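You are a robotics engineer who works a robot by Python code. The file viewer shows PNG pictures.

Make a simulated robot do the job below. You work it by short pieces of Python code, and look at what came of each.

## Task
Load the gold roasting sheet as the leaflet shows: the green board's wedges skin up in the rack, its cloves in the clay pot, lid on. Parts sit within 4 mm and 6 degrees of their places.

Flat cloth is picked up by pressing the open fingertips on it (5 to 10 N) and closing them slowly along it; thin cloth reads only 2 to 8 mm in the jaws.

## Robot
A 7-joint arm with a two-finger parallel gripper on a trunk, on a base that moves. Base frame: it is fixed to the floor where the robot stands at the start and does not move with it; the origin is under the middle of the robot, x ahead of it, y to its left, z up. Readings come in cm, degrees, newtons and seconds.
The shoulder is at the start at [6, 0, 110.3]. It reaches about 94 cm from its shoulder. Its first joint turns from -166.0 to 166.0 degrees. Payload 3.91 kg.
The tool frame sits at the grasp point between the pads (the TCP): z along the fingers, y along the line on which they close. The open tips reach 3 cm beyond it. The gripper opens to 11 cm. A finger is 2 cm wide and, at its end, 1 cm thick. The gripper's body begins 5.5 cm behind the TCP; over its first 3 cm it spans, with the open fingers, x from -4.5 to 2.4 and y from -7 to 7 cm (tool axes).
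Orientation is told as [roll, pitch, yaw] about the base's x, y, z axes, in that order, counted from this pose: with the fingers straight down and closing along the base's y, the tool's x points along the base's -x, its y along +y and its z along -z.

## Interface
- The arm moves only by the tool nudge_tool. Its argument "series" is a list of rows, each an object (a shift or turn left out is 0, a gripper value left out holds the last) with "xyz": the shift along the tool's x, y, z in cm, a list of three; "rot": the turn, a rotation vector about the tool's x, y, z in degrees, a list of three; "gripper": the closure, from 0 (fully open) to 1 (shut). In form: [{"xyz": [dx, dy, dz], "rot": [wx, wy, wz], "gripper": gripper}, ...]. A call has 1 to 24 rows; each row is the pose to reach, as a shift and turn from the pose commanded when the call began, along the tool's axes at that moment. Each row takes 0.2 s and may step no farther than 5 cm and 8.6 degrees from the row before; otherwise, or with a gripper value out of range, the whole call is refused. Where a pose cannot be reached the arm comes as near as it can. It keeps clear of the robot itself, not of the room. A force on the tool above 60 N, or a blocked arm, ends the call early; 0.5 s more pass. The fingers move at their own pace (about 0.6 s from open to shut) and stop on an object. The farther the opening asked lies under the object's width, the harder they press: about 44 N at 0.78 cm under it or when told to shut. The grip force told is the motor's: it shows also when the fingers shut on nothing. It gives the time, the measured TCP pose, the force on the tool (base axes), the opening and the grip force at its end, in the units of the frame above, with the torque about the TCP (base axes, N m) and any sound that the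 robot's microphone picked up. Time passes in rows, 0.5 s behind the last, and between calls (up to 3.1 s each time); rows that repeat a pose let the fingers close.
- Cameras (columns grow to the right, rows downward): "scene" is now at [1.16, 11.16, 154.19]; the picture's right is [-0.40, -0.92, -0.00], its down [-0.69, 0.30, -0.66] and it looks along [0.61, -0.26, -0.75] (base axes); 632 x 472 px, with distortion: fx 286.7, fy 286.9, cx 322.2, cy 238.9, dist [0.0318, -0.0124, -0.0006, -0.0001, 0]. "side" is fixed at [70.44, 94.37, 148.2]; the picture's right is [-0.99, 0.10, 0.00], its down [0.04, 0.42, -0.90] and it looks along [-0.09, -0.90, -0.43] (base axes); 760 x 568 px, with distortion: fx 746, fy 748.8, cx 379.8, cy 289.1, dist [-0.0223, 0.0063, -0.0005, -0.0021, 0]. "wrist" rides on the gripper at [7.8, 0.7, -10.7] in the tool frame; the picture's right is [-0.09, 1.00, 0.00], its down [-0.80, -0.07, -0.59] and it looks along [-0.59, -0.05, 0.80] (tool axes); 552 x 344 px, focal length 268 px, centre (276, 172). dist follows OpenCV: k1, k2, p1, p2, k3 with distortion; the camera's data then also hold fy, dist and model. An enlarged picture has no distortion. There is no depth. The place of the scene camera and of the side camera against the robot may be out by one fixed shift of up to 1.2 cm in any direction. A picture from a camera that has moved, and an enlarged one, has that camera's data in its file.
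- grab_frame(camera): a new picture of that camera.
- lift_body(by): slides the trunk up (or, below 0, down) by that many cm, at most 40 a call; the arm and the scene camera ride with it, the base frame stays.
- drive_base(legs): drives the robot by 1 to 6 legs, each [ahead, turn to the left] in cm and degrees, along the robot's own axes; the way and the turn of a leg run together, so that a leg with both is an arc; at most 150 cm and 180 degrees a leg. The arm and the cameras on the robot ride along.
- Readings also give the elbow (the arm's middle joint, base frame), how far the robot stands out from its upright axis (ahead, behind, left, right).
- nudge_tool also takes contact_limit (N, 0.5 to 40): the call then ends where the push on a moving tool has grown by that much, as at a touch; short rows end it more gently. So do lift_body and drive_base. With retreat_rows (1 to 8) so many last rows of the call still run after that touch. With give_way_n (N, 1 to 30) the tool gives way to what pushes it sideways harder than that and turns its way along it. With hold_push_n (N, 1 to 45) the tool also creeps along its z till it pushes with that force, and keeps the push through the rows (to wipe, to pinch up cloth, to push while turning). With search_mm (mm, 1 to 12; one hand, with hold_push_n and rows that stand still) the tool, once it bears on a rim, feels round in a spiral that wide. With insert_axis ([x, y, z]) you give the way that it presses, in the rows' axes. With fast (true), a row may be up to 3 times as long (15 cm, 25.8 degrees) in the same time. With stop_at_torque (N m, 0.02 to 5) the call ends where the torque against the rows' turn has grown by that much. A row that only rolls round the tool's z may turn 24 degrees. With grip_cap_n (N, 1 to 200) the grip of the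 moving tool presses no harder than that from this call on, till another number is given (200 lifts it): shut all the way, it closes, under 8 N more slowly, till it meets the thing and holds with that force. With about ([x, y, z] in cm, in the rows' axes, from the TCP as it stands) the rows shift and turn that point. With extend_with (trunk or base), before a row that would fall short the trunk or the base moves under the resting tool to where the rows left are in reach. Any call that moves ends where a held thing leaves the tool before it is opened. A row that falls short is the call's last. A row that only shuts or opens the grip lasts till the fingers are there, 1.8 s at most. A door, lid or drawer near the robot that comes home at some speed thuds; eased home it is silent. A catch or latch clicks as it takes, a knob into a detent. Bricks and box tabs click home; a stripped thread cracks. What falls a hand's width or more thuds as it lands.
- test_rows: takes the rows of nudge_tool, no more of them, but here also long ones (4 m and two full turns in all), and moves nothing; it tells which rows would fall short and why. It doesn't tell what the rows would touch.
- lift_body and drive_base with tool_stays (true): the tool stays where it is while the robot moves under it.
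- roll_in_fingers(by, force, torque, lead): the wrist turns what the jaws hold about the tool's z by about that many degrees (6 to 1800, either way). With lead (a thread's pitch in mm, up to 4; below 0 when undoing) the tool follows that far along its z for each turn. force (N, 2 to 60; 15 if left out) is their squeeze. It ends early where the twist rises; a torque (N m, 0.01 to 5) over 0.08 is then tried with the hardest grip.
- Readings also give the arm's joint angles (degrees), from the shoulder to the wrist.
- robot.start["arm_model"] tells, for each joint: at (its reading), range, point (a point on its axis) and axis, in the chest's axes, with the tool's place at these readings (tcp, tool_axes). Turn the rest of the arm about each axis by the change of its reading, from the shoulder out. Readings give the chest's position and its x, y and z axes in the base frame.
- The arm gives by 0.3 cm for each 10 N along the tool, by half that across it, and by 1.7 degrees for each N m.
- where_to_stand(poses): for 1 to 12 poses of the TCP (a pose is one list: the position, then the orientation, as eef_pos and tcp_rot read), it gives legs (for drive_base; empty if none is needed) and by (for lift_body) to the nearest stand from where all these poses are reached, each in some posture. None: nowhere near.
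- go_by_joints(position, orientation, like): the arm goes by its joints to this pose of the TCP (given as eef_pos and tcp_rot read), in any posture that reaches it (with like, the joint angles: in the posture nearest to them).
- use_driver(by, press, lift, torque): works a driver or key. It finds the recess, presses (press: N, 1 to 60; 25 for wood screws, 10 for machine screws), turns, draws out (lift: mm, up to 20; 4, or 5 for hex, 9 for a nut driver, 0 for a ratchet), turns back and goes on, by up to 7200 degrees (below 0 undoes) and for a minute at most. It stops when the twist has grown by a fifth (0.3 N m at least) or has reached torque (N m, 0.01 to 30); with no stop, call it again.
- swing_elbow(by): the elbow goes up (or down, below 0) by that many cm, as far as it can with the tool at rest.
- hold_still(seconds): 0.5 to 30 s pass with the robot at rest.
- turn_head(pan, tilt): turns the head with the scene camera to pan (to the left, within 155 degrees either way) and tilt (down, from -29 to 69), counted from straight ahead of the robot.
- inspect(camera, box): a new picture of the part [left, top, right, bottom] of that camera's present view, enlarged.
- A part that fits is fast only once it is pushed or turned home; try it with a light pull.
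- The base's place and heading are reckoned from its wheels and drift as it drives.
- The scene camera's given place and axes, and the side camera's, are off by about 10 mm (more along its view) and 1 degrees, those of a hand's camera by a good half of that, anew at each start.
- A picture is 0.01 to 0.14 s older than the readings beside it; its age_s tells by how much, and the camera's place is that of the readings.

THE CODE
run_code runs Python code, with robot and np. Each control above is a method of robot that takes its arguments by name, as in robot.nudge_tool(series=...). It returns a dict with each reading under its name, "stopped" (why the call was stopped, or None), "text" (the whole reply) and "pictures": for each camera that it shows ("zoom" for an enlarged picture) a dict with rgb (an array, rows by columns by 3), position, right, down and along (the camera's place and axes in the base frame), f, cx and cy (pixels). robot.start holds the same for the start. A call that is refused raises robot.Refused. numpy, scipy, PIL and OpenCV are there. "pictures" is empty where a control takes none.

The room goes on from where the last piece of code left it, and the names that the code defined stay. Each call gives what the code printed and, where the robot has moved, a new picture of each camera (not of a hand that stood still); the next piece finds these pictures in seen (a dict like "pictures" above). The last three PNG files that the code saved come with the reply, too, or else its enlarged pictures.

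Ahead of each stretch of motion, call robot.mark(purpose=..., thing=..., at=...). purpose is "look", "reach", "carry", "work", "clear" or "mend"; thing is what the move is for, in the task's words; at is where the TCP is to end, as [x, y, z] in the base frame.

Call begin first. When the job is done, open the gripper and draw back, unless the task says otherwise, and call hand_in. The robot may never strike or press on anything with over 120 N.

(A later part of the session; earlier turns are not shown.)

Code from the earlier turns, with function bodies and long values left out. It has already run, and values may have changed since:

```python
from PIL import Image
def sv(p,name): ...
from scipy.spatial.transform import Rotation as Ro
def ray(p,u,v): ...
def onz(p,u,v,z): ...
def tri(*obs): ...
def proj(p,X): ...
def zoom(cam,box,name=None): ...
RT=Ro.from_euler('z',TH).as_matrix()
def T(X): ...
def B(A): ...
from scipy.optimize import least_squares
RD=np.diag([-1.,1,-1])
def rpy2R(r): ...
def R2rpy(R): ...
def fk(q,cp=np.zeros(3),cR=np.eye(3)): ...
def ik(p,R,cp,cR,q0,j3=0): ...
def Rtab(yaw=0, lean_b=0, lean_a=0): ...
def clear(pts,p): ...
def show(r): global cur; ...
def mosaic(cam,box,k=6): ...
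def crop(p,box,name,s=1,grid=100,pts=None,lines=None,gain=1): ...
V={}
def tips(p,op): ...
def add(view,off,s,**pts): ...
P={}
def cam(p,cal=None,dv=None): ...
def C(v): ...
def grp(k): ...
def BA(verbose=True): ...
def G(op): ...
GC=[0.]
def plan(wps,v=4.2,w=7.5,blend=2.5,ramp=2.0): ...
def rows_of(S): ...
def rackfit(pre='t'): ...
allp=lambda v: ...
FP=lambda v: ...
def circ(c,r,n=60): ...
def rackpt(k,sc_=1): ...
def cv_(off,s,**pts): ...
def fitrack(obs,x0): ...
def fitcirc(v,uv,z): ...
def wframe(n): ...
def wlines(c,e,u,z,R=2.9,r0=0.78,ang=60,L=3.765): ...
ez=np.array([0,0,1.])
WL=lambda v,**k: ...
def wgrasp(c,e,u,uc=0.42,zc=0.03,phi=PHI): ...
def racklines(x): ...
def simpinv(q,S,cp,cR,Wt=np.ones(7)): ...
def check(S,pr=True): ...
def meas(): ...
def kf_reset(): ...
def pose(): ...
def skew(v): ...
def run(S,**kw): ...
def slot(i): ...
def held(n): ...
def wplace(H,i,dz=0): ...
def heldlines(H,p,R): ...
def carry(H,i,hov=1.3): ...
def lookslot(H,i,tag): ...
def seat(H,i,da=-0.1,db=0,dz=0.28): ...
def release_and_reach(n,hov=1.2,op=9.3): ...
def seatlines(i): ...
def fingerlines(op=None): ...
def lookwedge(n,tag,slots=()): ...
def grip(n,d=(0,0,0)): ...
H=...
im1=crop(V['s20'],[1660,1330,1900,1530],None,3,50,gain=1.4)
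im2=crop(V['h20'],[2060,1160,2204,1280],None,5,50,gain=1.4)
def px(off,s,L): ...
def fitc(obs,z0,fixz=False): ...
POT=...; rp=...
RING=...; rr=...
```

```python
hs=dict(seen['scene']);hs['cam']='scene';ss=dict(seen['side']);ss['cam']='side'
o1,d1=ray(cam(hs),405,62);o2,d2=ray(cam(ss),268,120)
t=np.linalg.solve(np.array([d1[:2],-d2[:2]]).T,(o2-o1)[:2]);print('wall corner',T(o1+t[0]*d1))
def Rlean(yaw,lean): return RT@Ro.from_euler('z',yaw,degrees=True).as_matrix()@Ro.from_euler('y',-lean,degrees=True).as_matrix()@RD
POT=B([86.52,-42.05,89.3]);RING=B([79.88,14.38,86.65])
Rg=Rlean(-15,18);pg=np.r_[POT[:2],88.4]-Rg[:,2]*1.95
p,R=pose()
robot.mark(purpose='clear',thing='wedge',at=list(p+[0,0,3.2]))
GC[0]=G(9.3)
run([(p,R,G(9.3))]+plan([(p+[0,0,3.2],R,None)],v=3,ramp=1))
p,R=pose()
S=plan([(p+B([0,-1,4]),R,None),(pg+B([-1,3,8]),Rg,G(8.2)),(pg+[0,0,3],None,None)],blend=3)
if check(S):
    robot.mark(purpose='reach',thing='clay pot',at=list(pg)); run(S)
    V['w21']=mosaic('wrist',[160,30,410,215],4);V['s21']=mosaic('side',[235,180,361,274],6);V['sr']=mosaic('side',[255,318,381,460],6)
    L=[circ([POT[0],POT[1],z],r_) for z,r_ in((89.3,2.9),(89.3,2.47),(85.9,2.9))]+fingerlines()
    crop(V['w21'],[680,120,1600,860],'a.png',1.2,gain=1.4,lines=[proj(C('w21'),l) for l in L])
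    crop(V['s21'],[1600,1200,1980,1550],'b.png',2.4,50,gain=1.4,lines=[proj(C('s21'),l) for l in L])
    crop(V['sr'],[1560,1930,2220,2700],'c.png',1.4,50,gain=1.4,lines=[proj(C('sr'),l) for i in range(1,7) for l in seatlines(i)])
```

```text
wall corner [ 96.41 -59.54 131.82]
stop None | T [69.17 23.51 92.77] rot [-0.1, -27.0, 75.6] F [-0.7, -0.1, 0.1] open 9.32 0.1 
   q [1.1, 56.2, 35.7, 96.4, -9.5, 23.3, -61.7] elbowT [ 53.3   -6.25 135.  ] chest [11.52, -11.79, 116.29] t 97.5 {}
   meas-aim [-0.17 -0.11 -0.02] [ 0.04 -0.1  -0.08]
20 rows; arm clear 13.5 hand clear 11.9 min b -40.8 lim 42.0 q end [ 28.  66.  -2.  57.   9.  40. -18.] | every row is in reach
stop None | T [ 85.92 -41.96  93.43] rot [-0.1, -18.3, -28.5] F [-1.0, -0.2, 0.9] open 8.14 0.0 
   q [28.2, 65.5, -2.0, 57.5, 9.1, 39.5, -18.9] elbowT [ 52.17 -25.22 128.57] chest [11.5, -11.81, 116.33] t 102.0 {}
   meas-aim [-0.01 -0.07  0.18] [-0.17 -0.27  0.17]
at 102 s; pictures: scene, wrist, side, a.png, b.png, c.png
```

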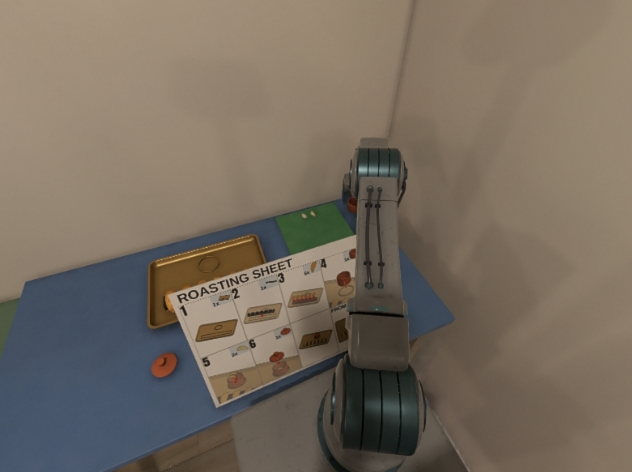

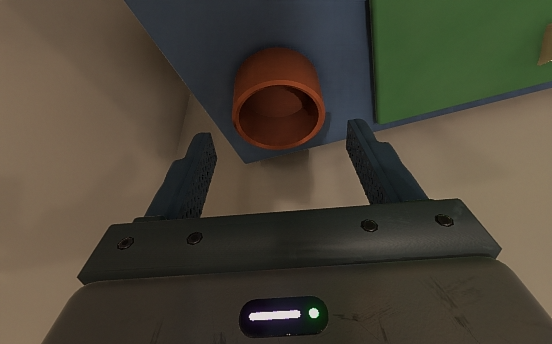

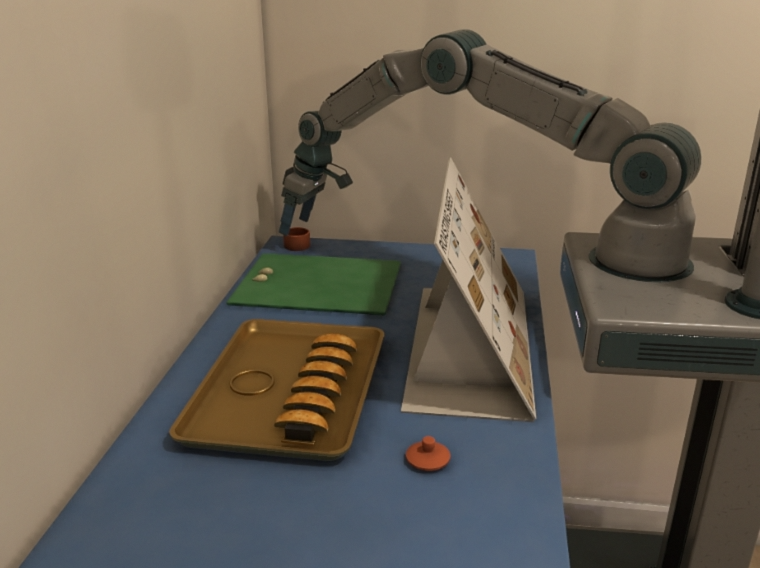

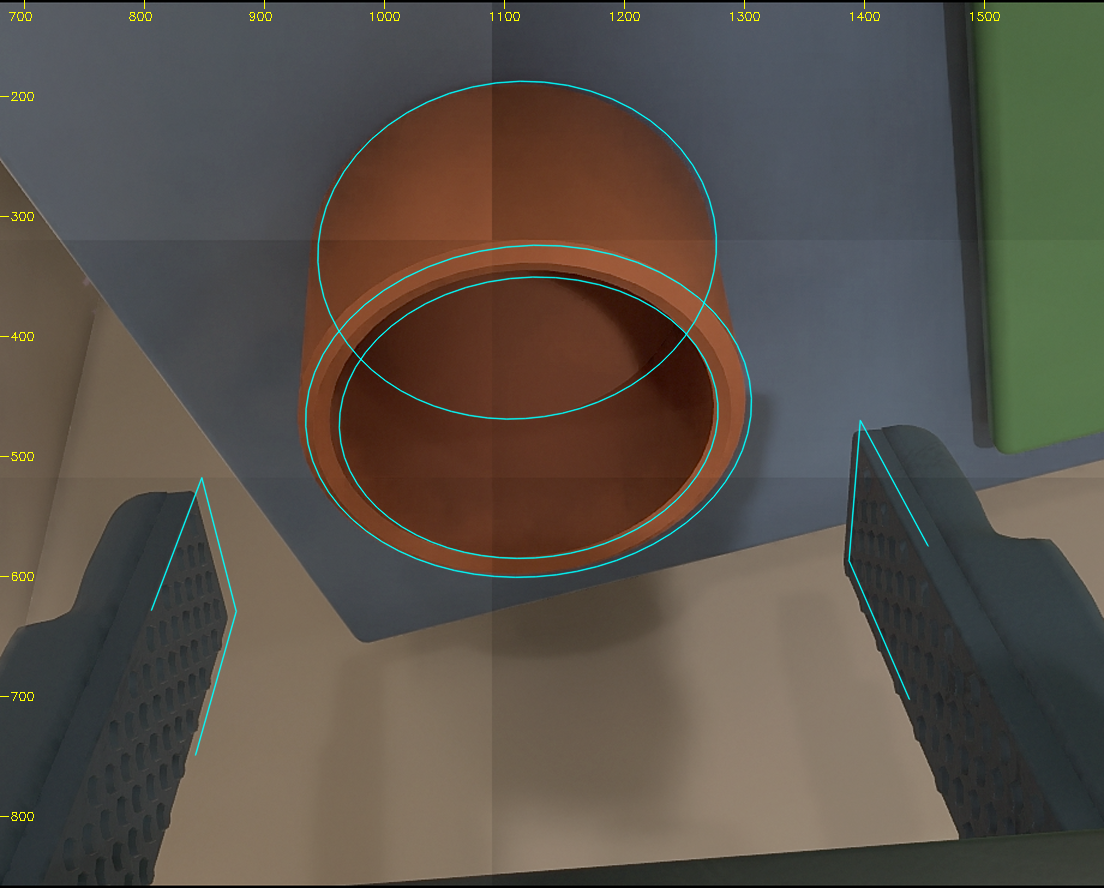

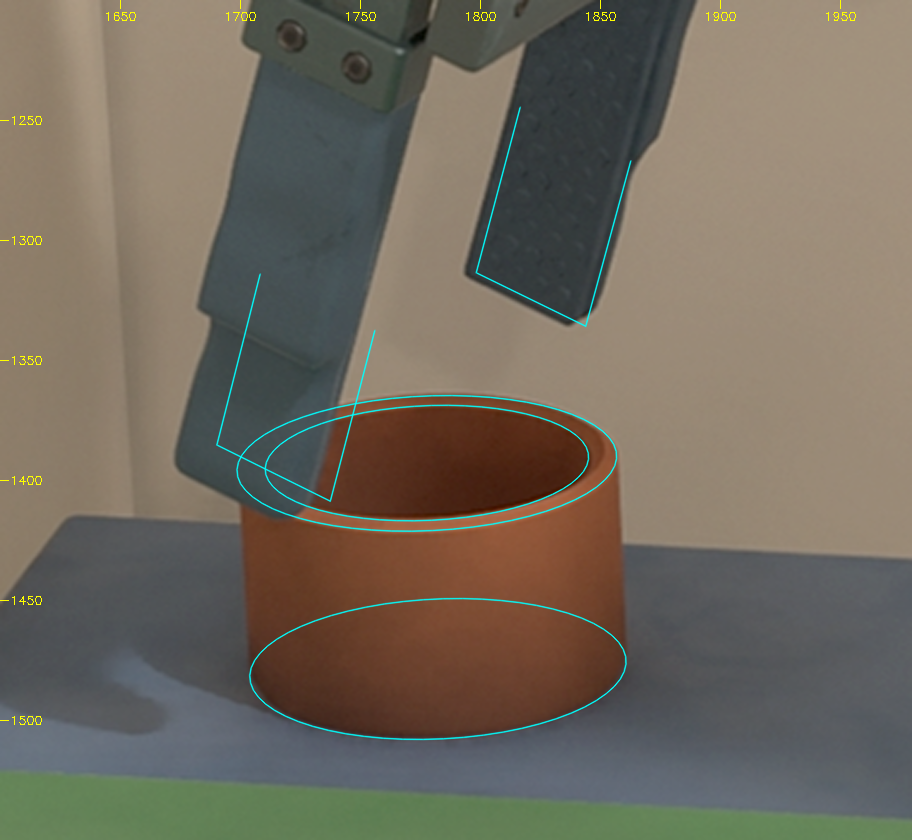

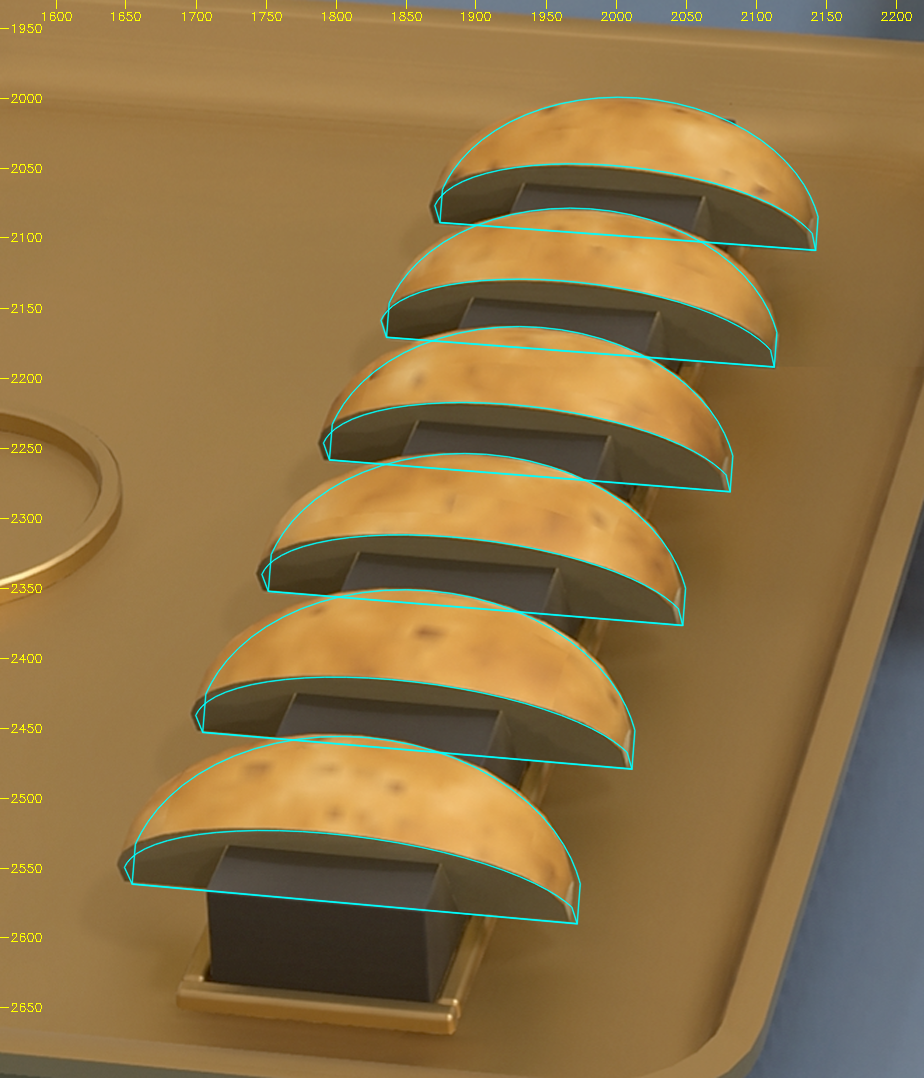

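```python
pg2=pg+B([-0.1,0,0])
S=plan([(pg2,Rg,None)],v=1.4,ramp=1.5);S+=[(pg2,Rg,1.0)]
r=run(S,grip_cap_n=20)
if r['stopped'] is None and 5.5<r['opening']<6.1:
    p,R=pose();pot_t=R.T@(POT+B([-0.1,0,0])-p);pot_t[1]=0;print(pot_t)
    Rp=Rlean(0,18);pp=np.r_[RING[:2],89.3+0.42]-Rp@pot_t
    S=plan([(p+[0,0,7],R,None),(pp+[0,0,6.5],Rp,None),(pp+[0,0,0.9],None,None)],v=4,blend=2.2)
    if check(S):
        robot.mark(purpose='carry',thing='clay pot',at=list(pp));run(S)
        V['w22']=mosaic('wrist',[160,30,410,215],4);V['s22']=mosaic('side',[190,310,316,404],6);V['h22']=mosaic('scene',[155,220,260,298],6)
        p,R=pose();c=p+R@pot_t;print(T(c))
        L=[circ(c,2.9),circ(c-[0,0,3.4],2.9),circ(RING,3.05)]
        crop(V['w22'],[780,200,1500,860],'a.png',1.6,gain=1.4,lines=[proj(C('w22'),l) for l in L])
        crop(V['s22'],[1330,2050,1700,2400],'b.png',3,50,gain=1.4,lines=[proj(C('s22'),l) for l in L])
```

```text
stop None | T [ 85.87 -41.87  90.27] rot [-0.1, -18.2, -28.5] F [0.5, 0.4, -0.4] open 5.71 16.5 
   q [28.3, 68.5, -1.7, 56.8, 9.2, 37.3, -19.2] elbowT [ 52.61 -25.24 126.85] chest [11.51, -11.82, 116.33] t 104.9 {}
   meas-aim [0.03 0.02 0.02] [-0.14 -0.17  0.17]
[-0.26  0.    1.1 ]
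20 rows; arm clear 13.3 hand clear 16.1 min b -40.8 lim 50.0 q end [-31.  54. -13.  87.   7.  23.  20.] | every row is in reach
stop None | T [79.32 14.39 91.58] rot [0.3, -18.1, -14.1] F [0.3, -0.4, -0.7] open 5.71 16.3 
   q [-30.4, 54.1, -12.2, 87.7, 6.0, 22.3, 20.7] elbowT [ 48.44   7.71 135.65] chest [11.52, -11.78, 116.33] t 109.4 {}
   meas-aim [ 0.03  0.01 -0.01] [ 0.28 -0.1  -0.31]
[79.9  14.38 90.63]
at 109 s; pictures: scene, wrist, side, a.png, b.png
```

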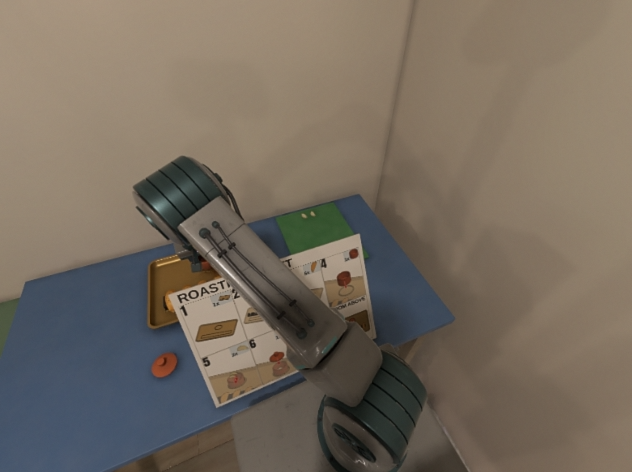

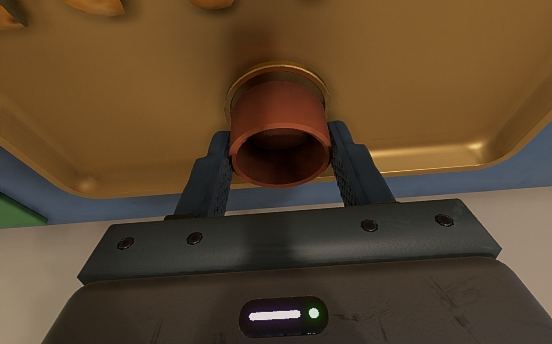

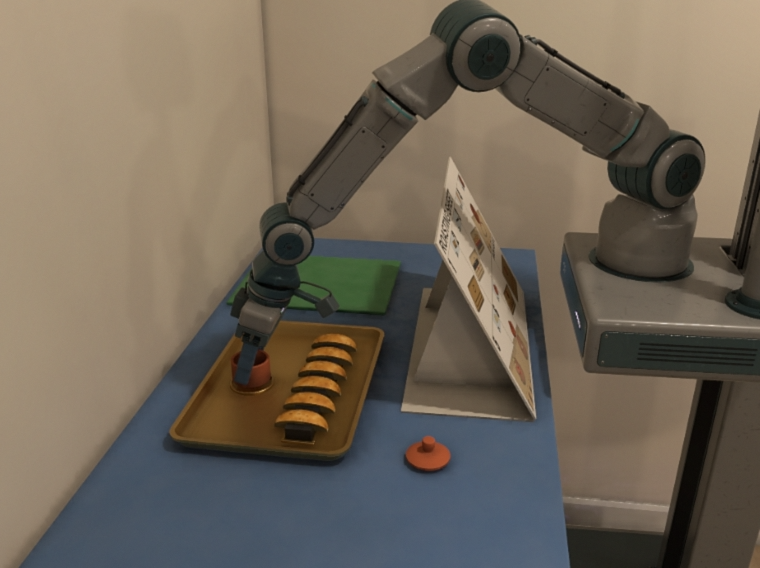

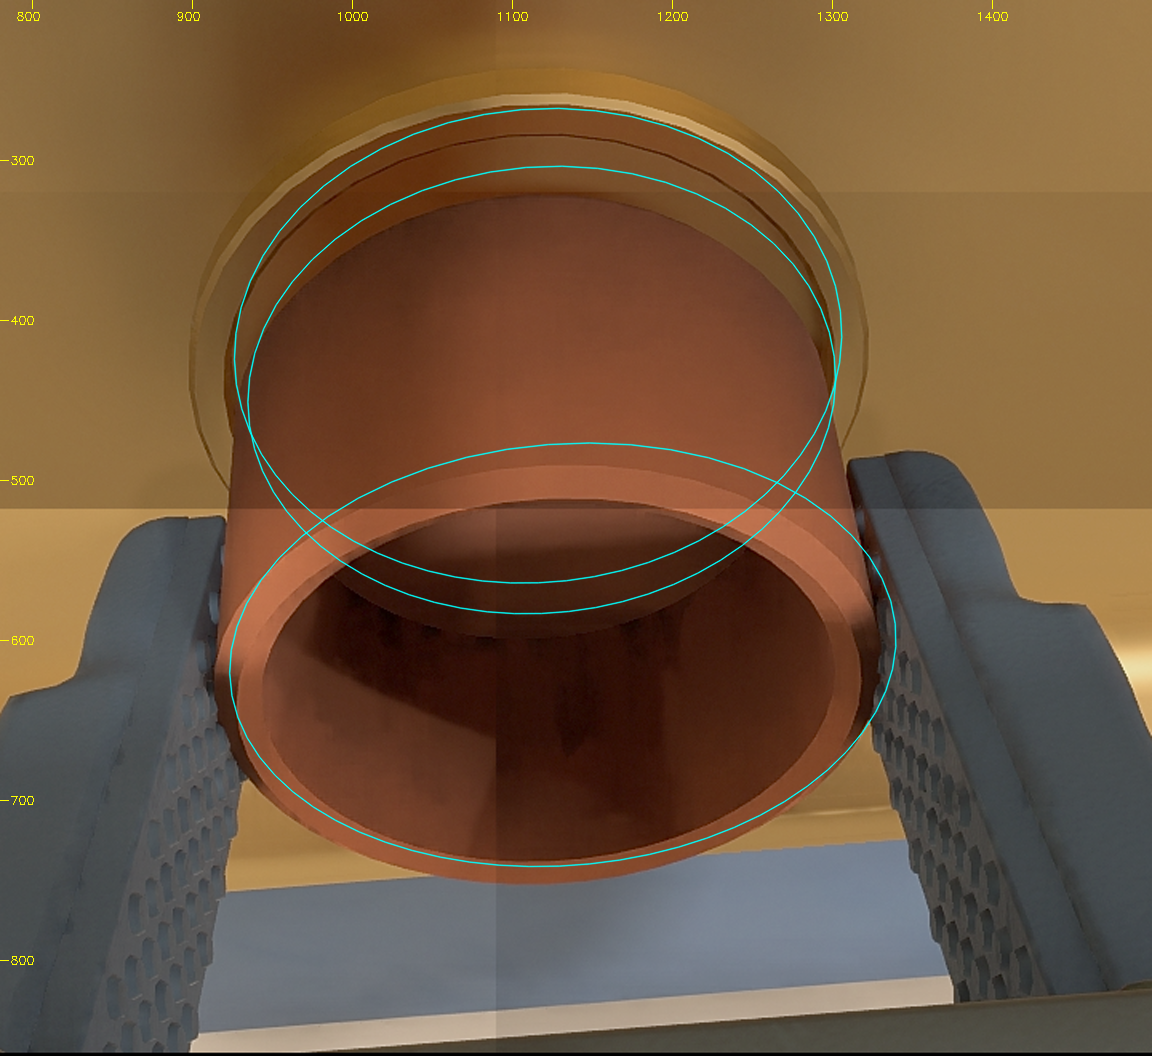

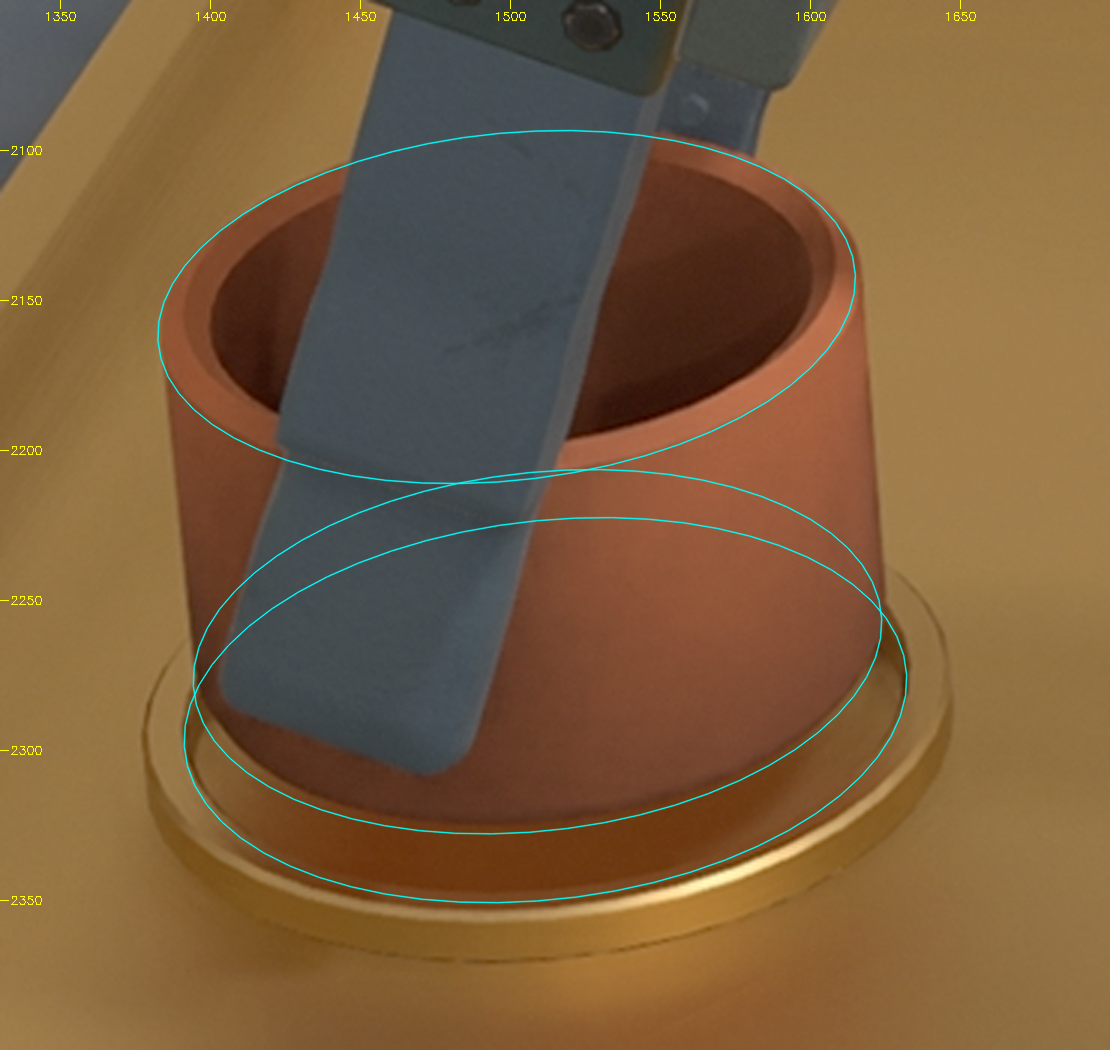

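```python
p,R=pose()
r=run(plan([(p+B([0,0.02,-1.05]),R,None)],v=0.3,ramp=1),contact_limit=3)
V['s23']=mosaic('side',[190,310,316,404],6);V['w23']=mosaic('wrist',[200,50,360,200],4)
crop(V['s23'],[1330,2050,1700,2400],'a.png',2.4,50,gain=1.4)
crop(V['w23'],[820,220,1420,780],'b.png',1.4,gain=1.4)
# cloves: outline from the top view
for nm,L in dict(R=[(173,175),(400,103),(690,104),(705,210),(560,355),(400,357)],L=[(112,860),(340,745),(590,675),(628,770),(510,950),(340,983)]).items():
    print(nm,[T(onz(C('w16c'),u,v,z)) for (u,v),z in zip(px((440,16),3,L),[86.85,87.9,86.7,86.8,86.9,86.9])])
print('cR base',tri((C('w16c'),*px((440,16),3,[(690,104)])[0]),(C('w12c'),*px((120,180),2,[(641,109)])[0]),(C('w1'),*px((400,0),1.2,[(744,837)])[0])))
print('cL base',tri((C('w16c'),*px((440,16),3,[(590,675)])[0]),(C('w12c'),*px((120,180),2,[(779,444)])[0]),(C('w1'),*px((400,0),1.2,[(814,839)])[0])))
im=[crop(V['w1'],[1000,680,1130,750],None,8,0),crop(V['h1'],[1790,1250,1920,1320],None,8,0),crop(V['s1'],[1508,1600,1638,1695],None,8,0)]
Image.fromarray(np.vstack(im)).resize((780,1410)).save('c.png')
```

```text
stop None | T [79.32 14.35 90.65] rot [0.3, -18.2, -14.1] F [0.5, 0.5, -0.3] open 5.71 16.9 
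   q [-30.2, 55.2, -12.0, 87.4, 6.1, 21.5, 20.7] elbowT [ 48.8    8.21 134.78] chest [11.52, -11.79, 116.33] t 110.7 {}
   meas-aim [-0.   -0.05  0.1 ] [ 0.25 -0.18 -0.26]
R [array([ 90.36, -25.4 ,  86.85]), array([ 88.48, -25.36,  87.9 ]), array([ 87.51, -26.03,  86.7 ]), array([ 87.34, -25.41,  86.8 ]), array([ 88.07, -24.54,  86.9 ]), array([ 88.99, -24.47,  86.9 ])]
L [array([ 90.55, -21.61,  86.85]), array([ 88.64, -22.04,  87.9 ]), array([ 87.91, -22.87,  86.7 ]), array([ 87.62, -22.33,  86.8 ]), array([ 88.19, -21.26,  86.9 ]), array([ 89.16, -21.01,  86.9 ])]
cR base (array([ 78.9 , -46.08,  86.71]), [0.07, 0.04, 0.05])
cL base (array([ 80.05, -43.07,  86.7 ]), [0.06, 0.05, 0.01])
at 111 s; pictures: scene, wrist, side, a.png, b.png, c.png
```

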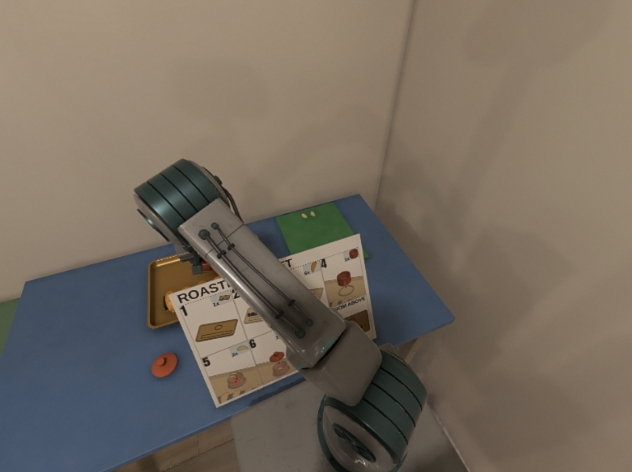

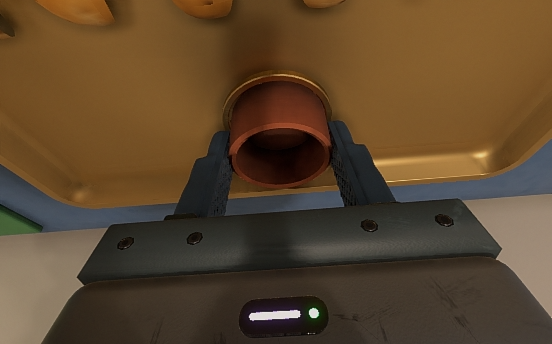

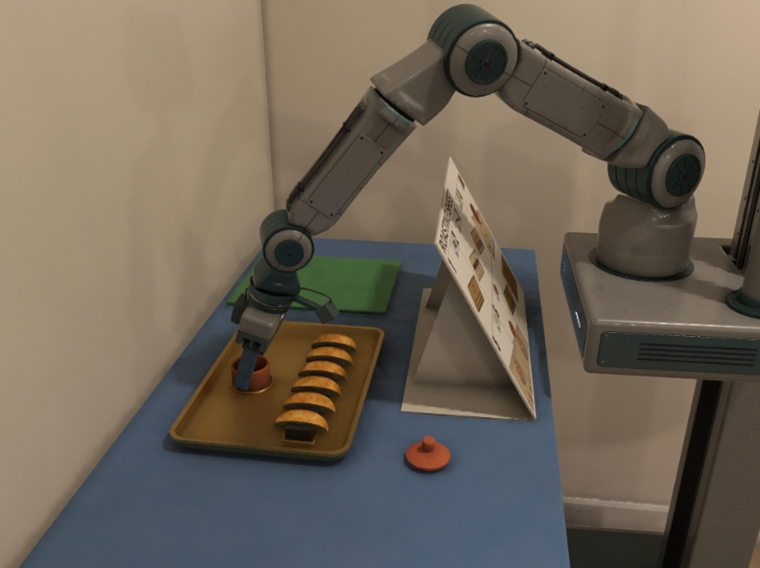

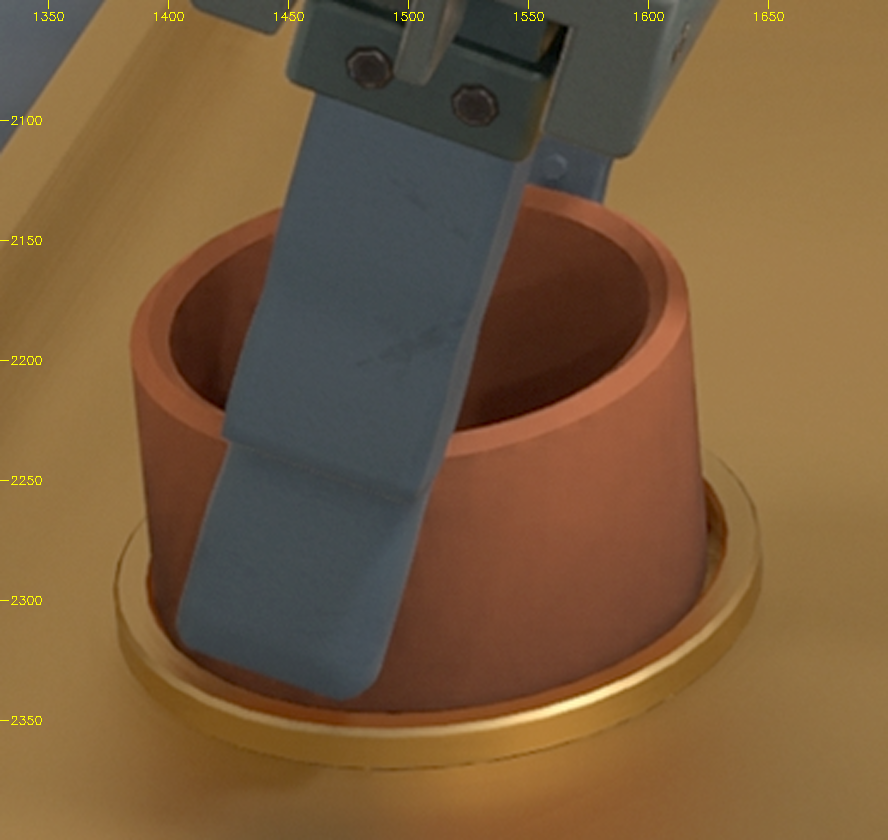

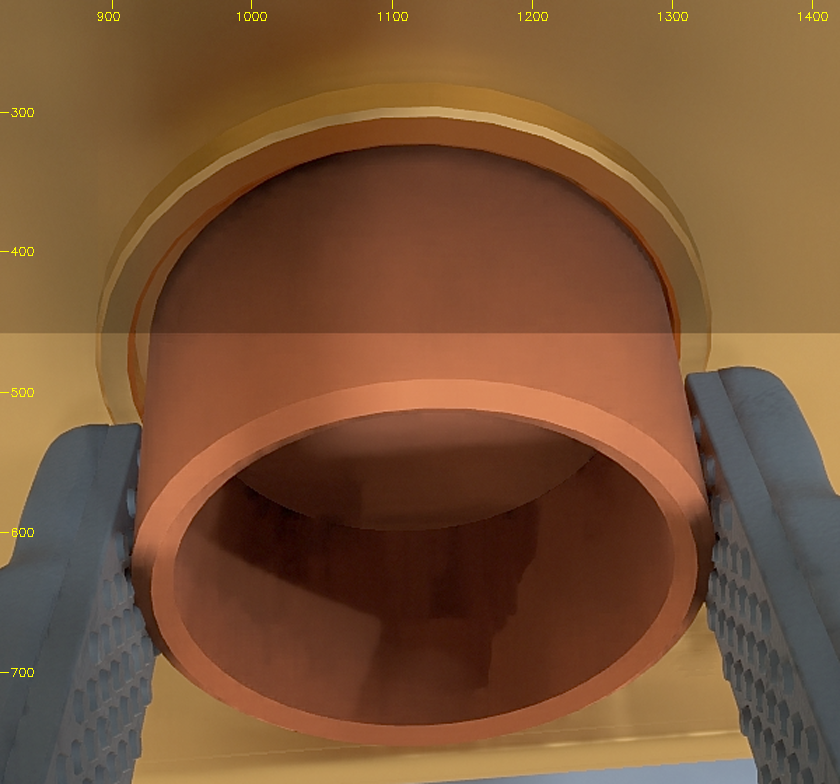

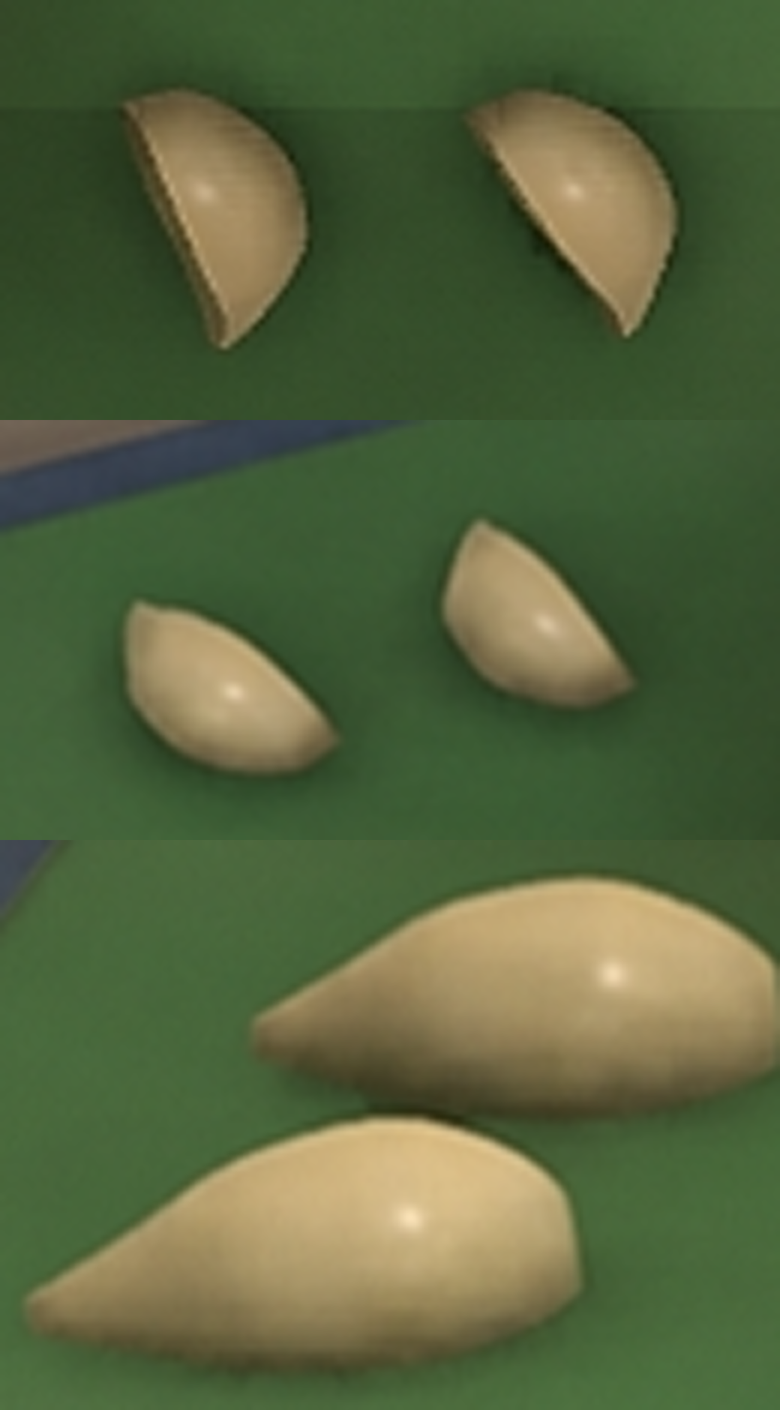

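```python
z=zoom('scene',[212,345,317,423]); Image.fromarray(z['rgb']).resize((1264,944),Image.BICUBIC).save('a.png')
crop(V['h1'],[1330,2190,1520,2360],'b.png',6,0)
```

```text
at 111 s; pictures: a.png, b.png
```

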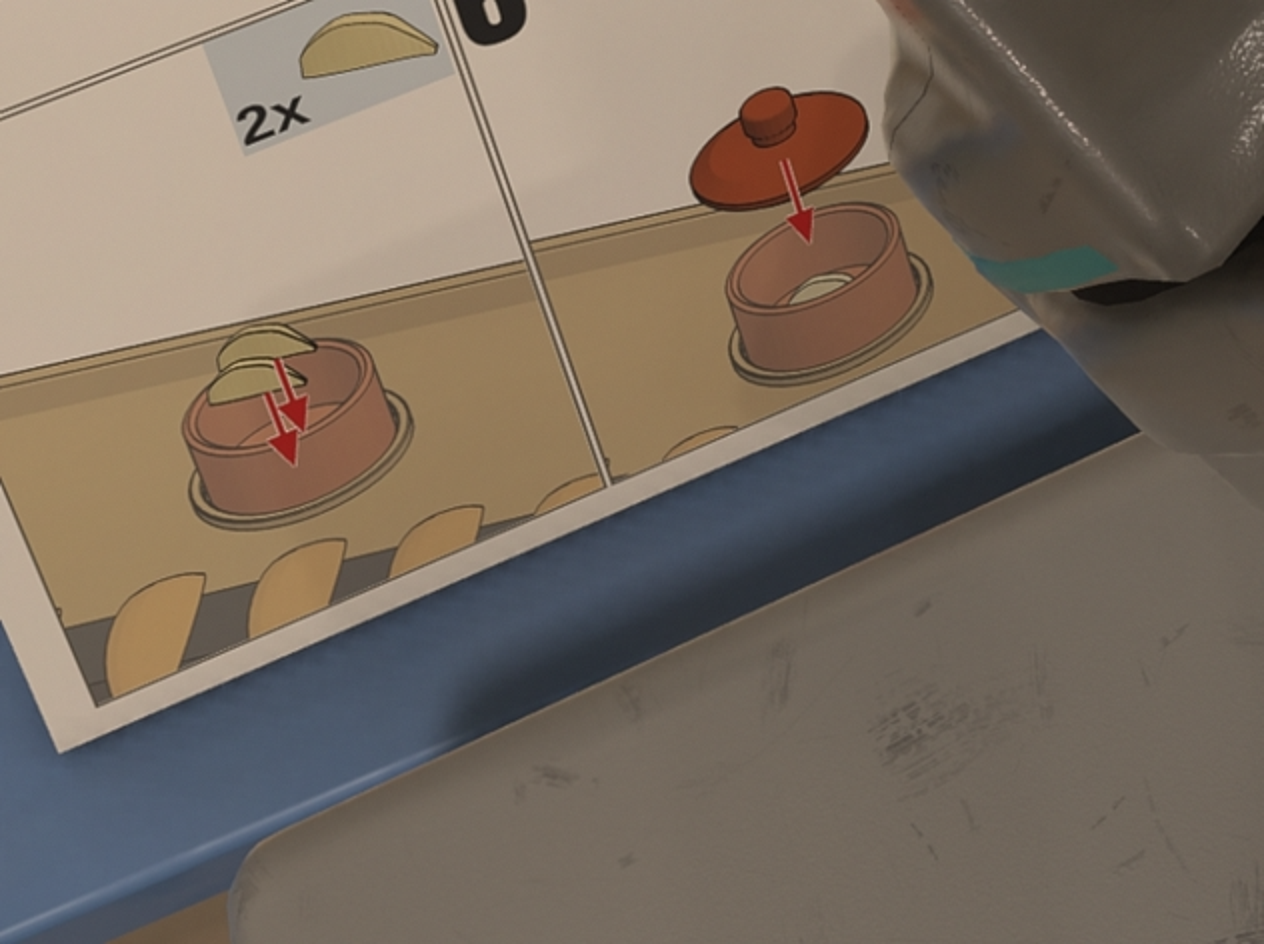

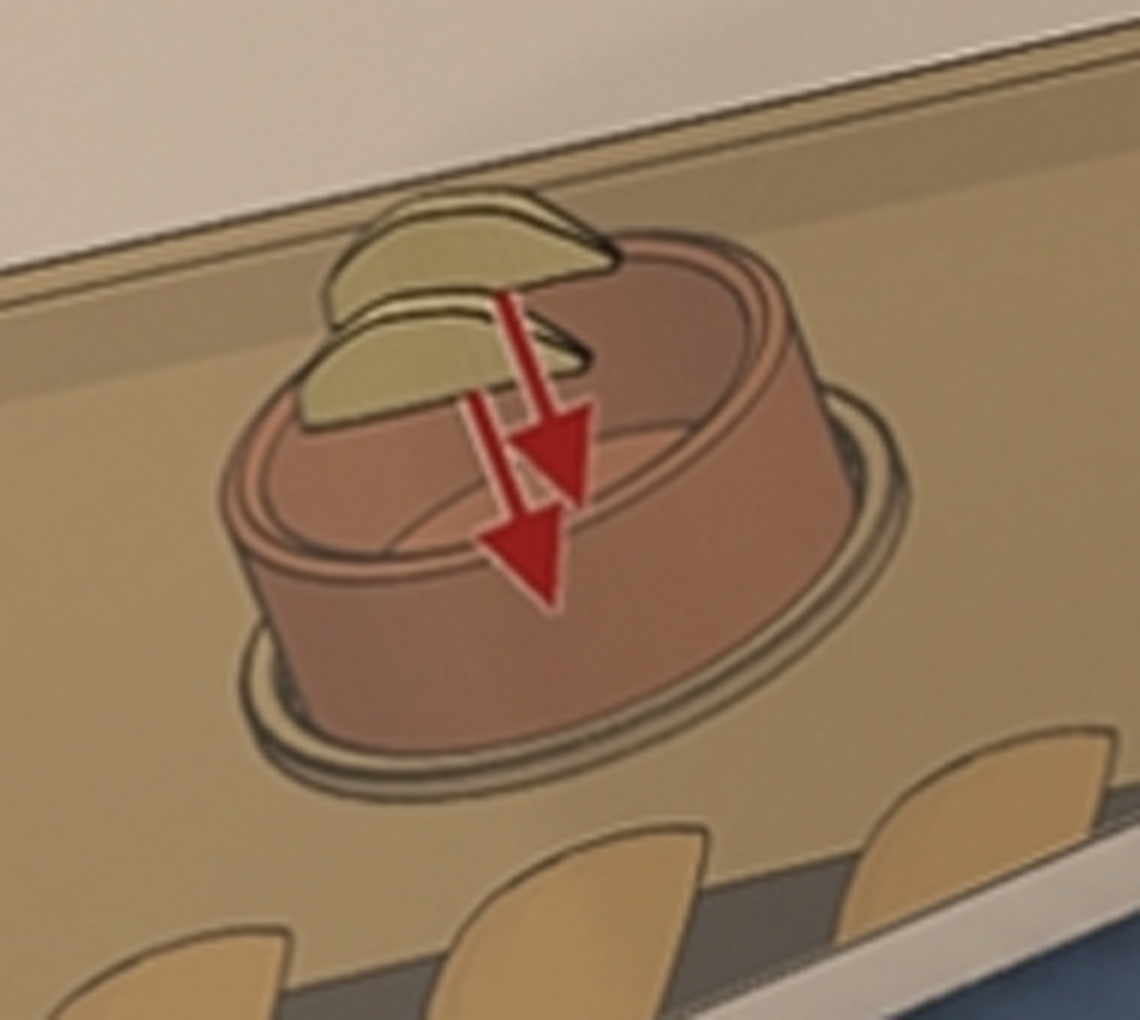

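```python
CL={'L':(np.array([87.96,-22.88,86.67]),24.7),'R':(np.array([87.56,-26.07,86.67]),11.5)}
def cframe(n):
    b0,ps=CL[n];t=np.radians(ps);e=np.array([np.cos(t),np.sin(t),0]);u=np.array([-np.sin(t),np.cos(t),0]);return B(b0),B(e),B(u)
def clines(b0,e,u,z=ez,ang=70):
    s=np.array([0,0,0.25,0.6,1.0,1.4,1.8,2.3,2.95,2.95]);r=np.array([0,0.62,1.0,1.25,1.35,1.33,1.2,0.75,0.15,0])
    return [np.vstack([b0+s[:,None]*e+r[:,None]*(np.cos(t)*u+np.sin(t)*z),b0]) for t in np.radians([0,ang])]
def cgrasp(n,off=0,lean=7):
    b0,e,u=cframe(n);R=Rlean(CL[n][1],lean)
    tip=b0+1.35*e+(0.68+off)*u+[0,0,0.14+np.sin(np.radians(lean))];return tip-3*R[:,2],R
def lookclove(n,tag):
    uv=proj(C('s6'),cframe(n)[0])[0];k=uv/6
    V['s'+tag]=mosaic('side',[k[0]-63,k[1]-60,k[0]+63,k[1]+34],6);V['w'+tag]=mosaic('wrist',[200,70,360,170],6)
    L=[l for m in CL for l in clines(*cframe(m))]+fingerlines()
    crop(V['s'+tag],[uv[0]-150,uv[1]-150,uv[0]+100,uv[1]+70],'a.png',3.5,50,gain=1.5,lines=[proj(C('s'+tag),l) for l in L])
    crop(V['w'+tag],[1200,420,2160,1020],'b.png',1.3,gain=1.5,lines=[proj(C('w'+tag),l) for l in L])
pg,Rg=cgrasp('L',0.08);print(T(pg))
p,R=pose()
robot.mark(purpose='clear',thing='clay pot',at=list(p+[0,0,3.5]))
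GC[0]=G(7.8)
run([(p,R,G(7.8))]+plan([(p+[0,0,3.5],R,None)],v=3,ramp=1))
V['w24']=mosaic('wrist',[200,20,360,170],4)
p,R=pose()
S=plan([(p+B([0,-1,3]),R,None),(pg+B([-1,3,6]),Rg,G(2.3)),(pg+[0,0,1.8],None,None)],blend=2.5)
if check(S+[(pg,Rg,G(2.3))]):
    robot.mark(purpose='reach',thing='clove',at=list(pg)); run(S); lookclove('L','25')
    V['s25p']=mosaic('side',[190,310,316,404],6);V['h25']=mosaic('scene',[155,220,260,298],6)
    Image.fromarray(np.hstack([crop(V['s25p'],[1350,2090,1680,2390],None,2,50,gain=1.4),crop(V['w24'],[860,140,1360,640],None,1.2,gain=1.4)])).save('c.png')
```

```text
[ 88.54 -21.78  89.91]
stop None | T [79.23 14.42 94.19] rot [0.3, -18.1, -14.0] F [-0.5, 0.3, -0.9] open 7.82 0.1 
   q [-30.6, 51.4, -12.5, 88.4, 5.7, 24.3, 20.6] elbowT [ 47.66   7.54 137.23] chest [11.53, -11.8, 116.33] t 112.3 {}
   meas-aim [-0.1   0.03  0.1 ] [ 0.2  -0.05 -0.13]
13 rows; arm clear 12.2 hand clear 16.4 min b -22.8 lim 50.0 q end [ 16.  68.   5.  56.  -1.  50. -37.] | every row is in reach
stop None | T [ 88.48 -21.91  91.71] rot [0.3, -7.0, 10.9] F [0.6, -0.3, 0.2] open 2.31 0.0 
   q [15.2, 66.7, 4.0, 56.5, 1.0, 51.5, -38.0] elbowT [ 55.45 -17.09 127.91] chest [11.5, -11.82, 116.32] t 115.2 {}
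   meas-aim [-0.06 -0.13  0.  ] [ 0.27  0.12 -0.06]
at 115 s; pictures: scene, wrist, side, a.png, b.png, c.png
```

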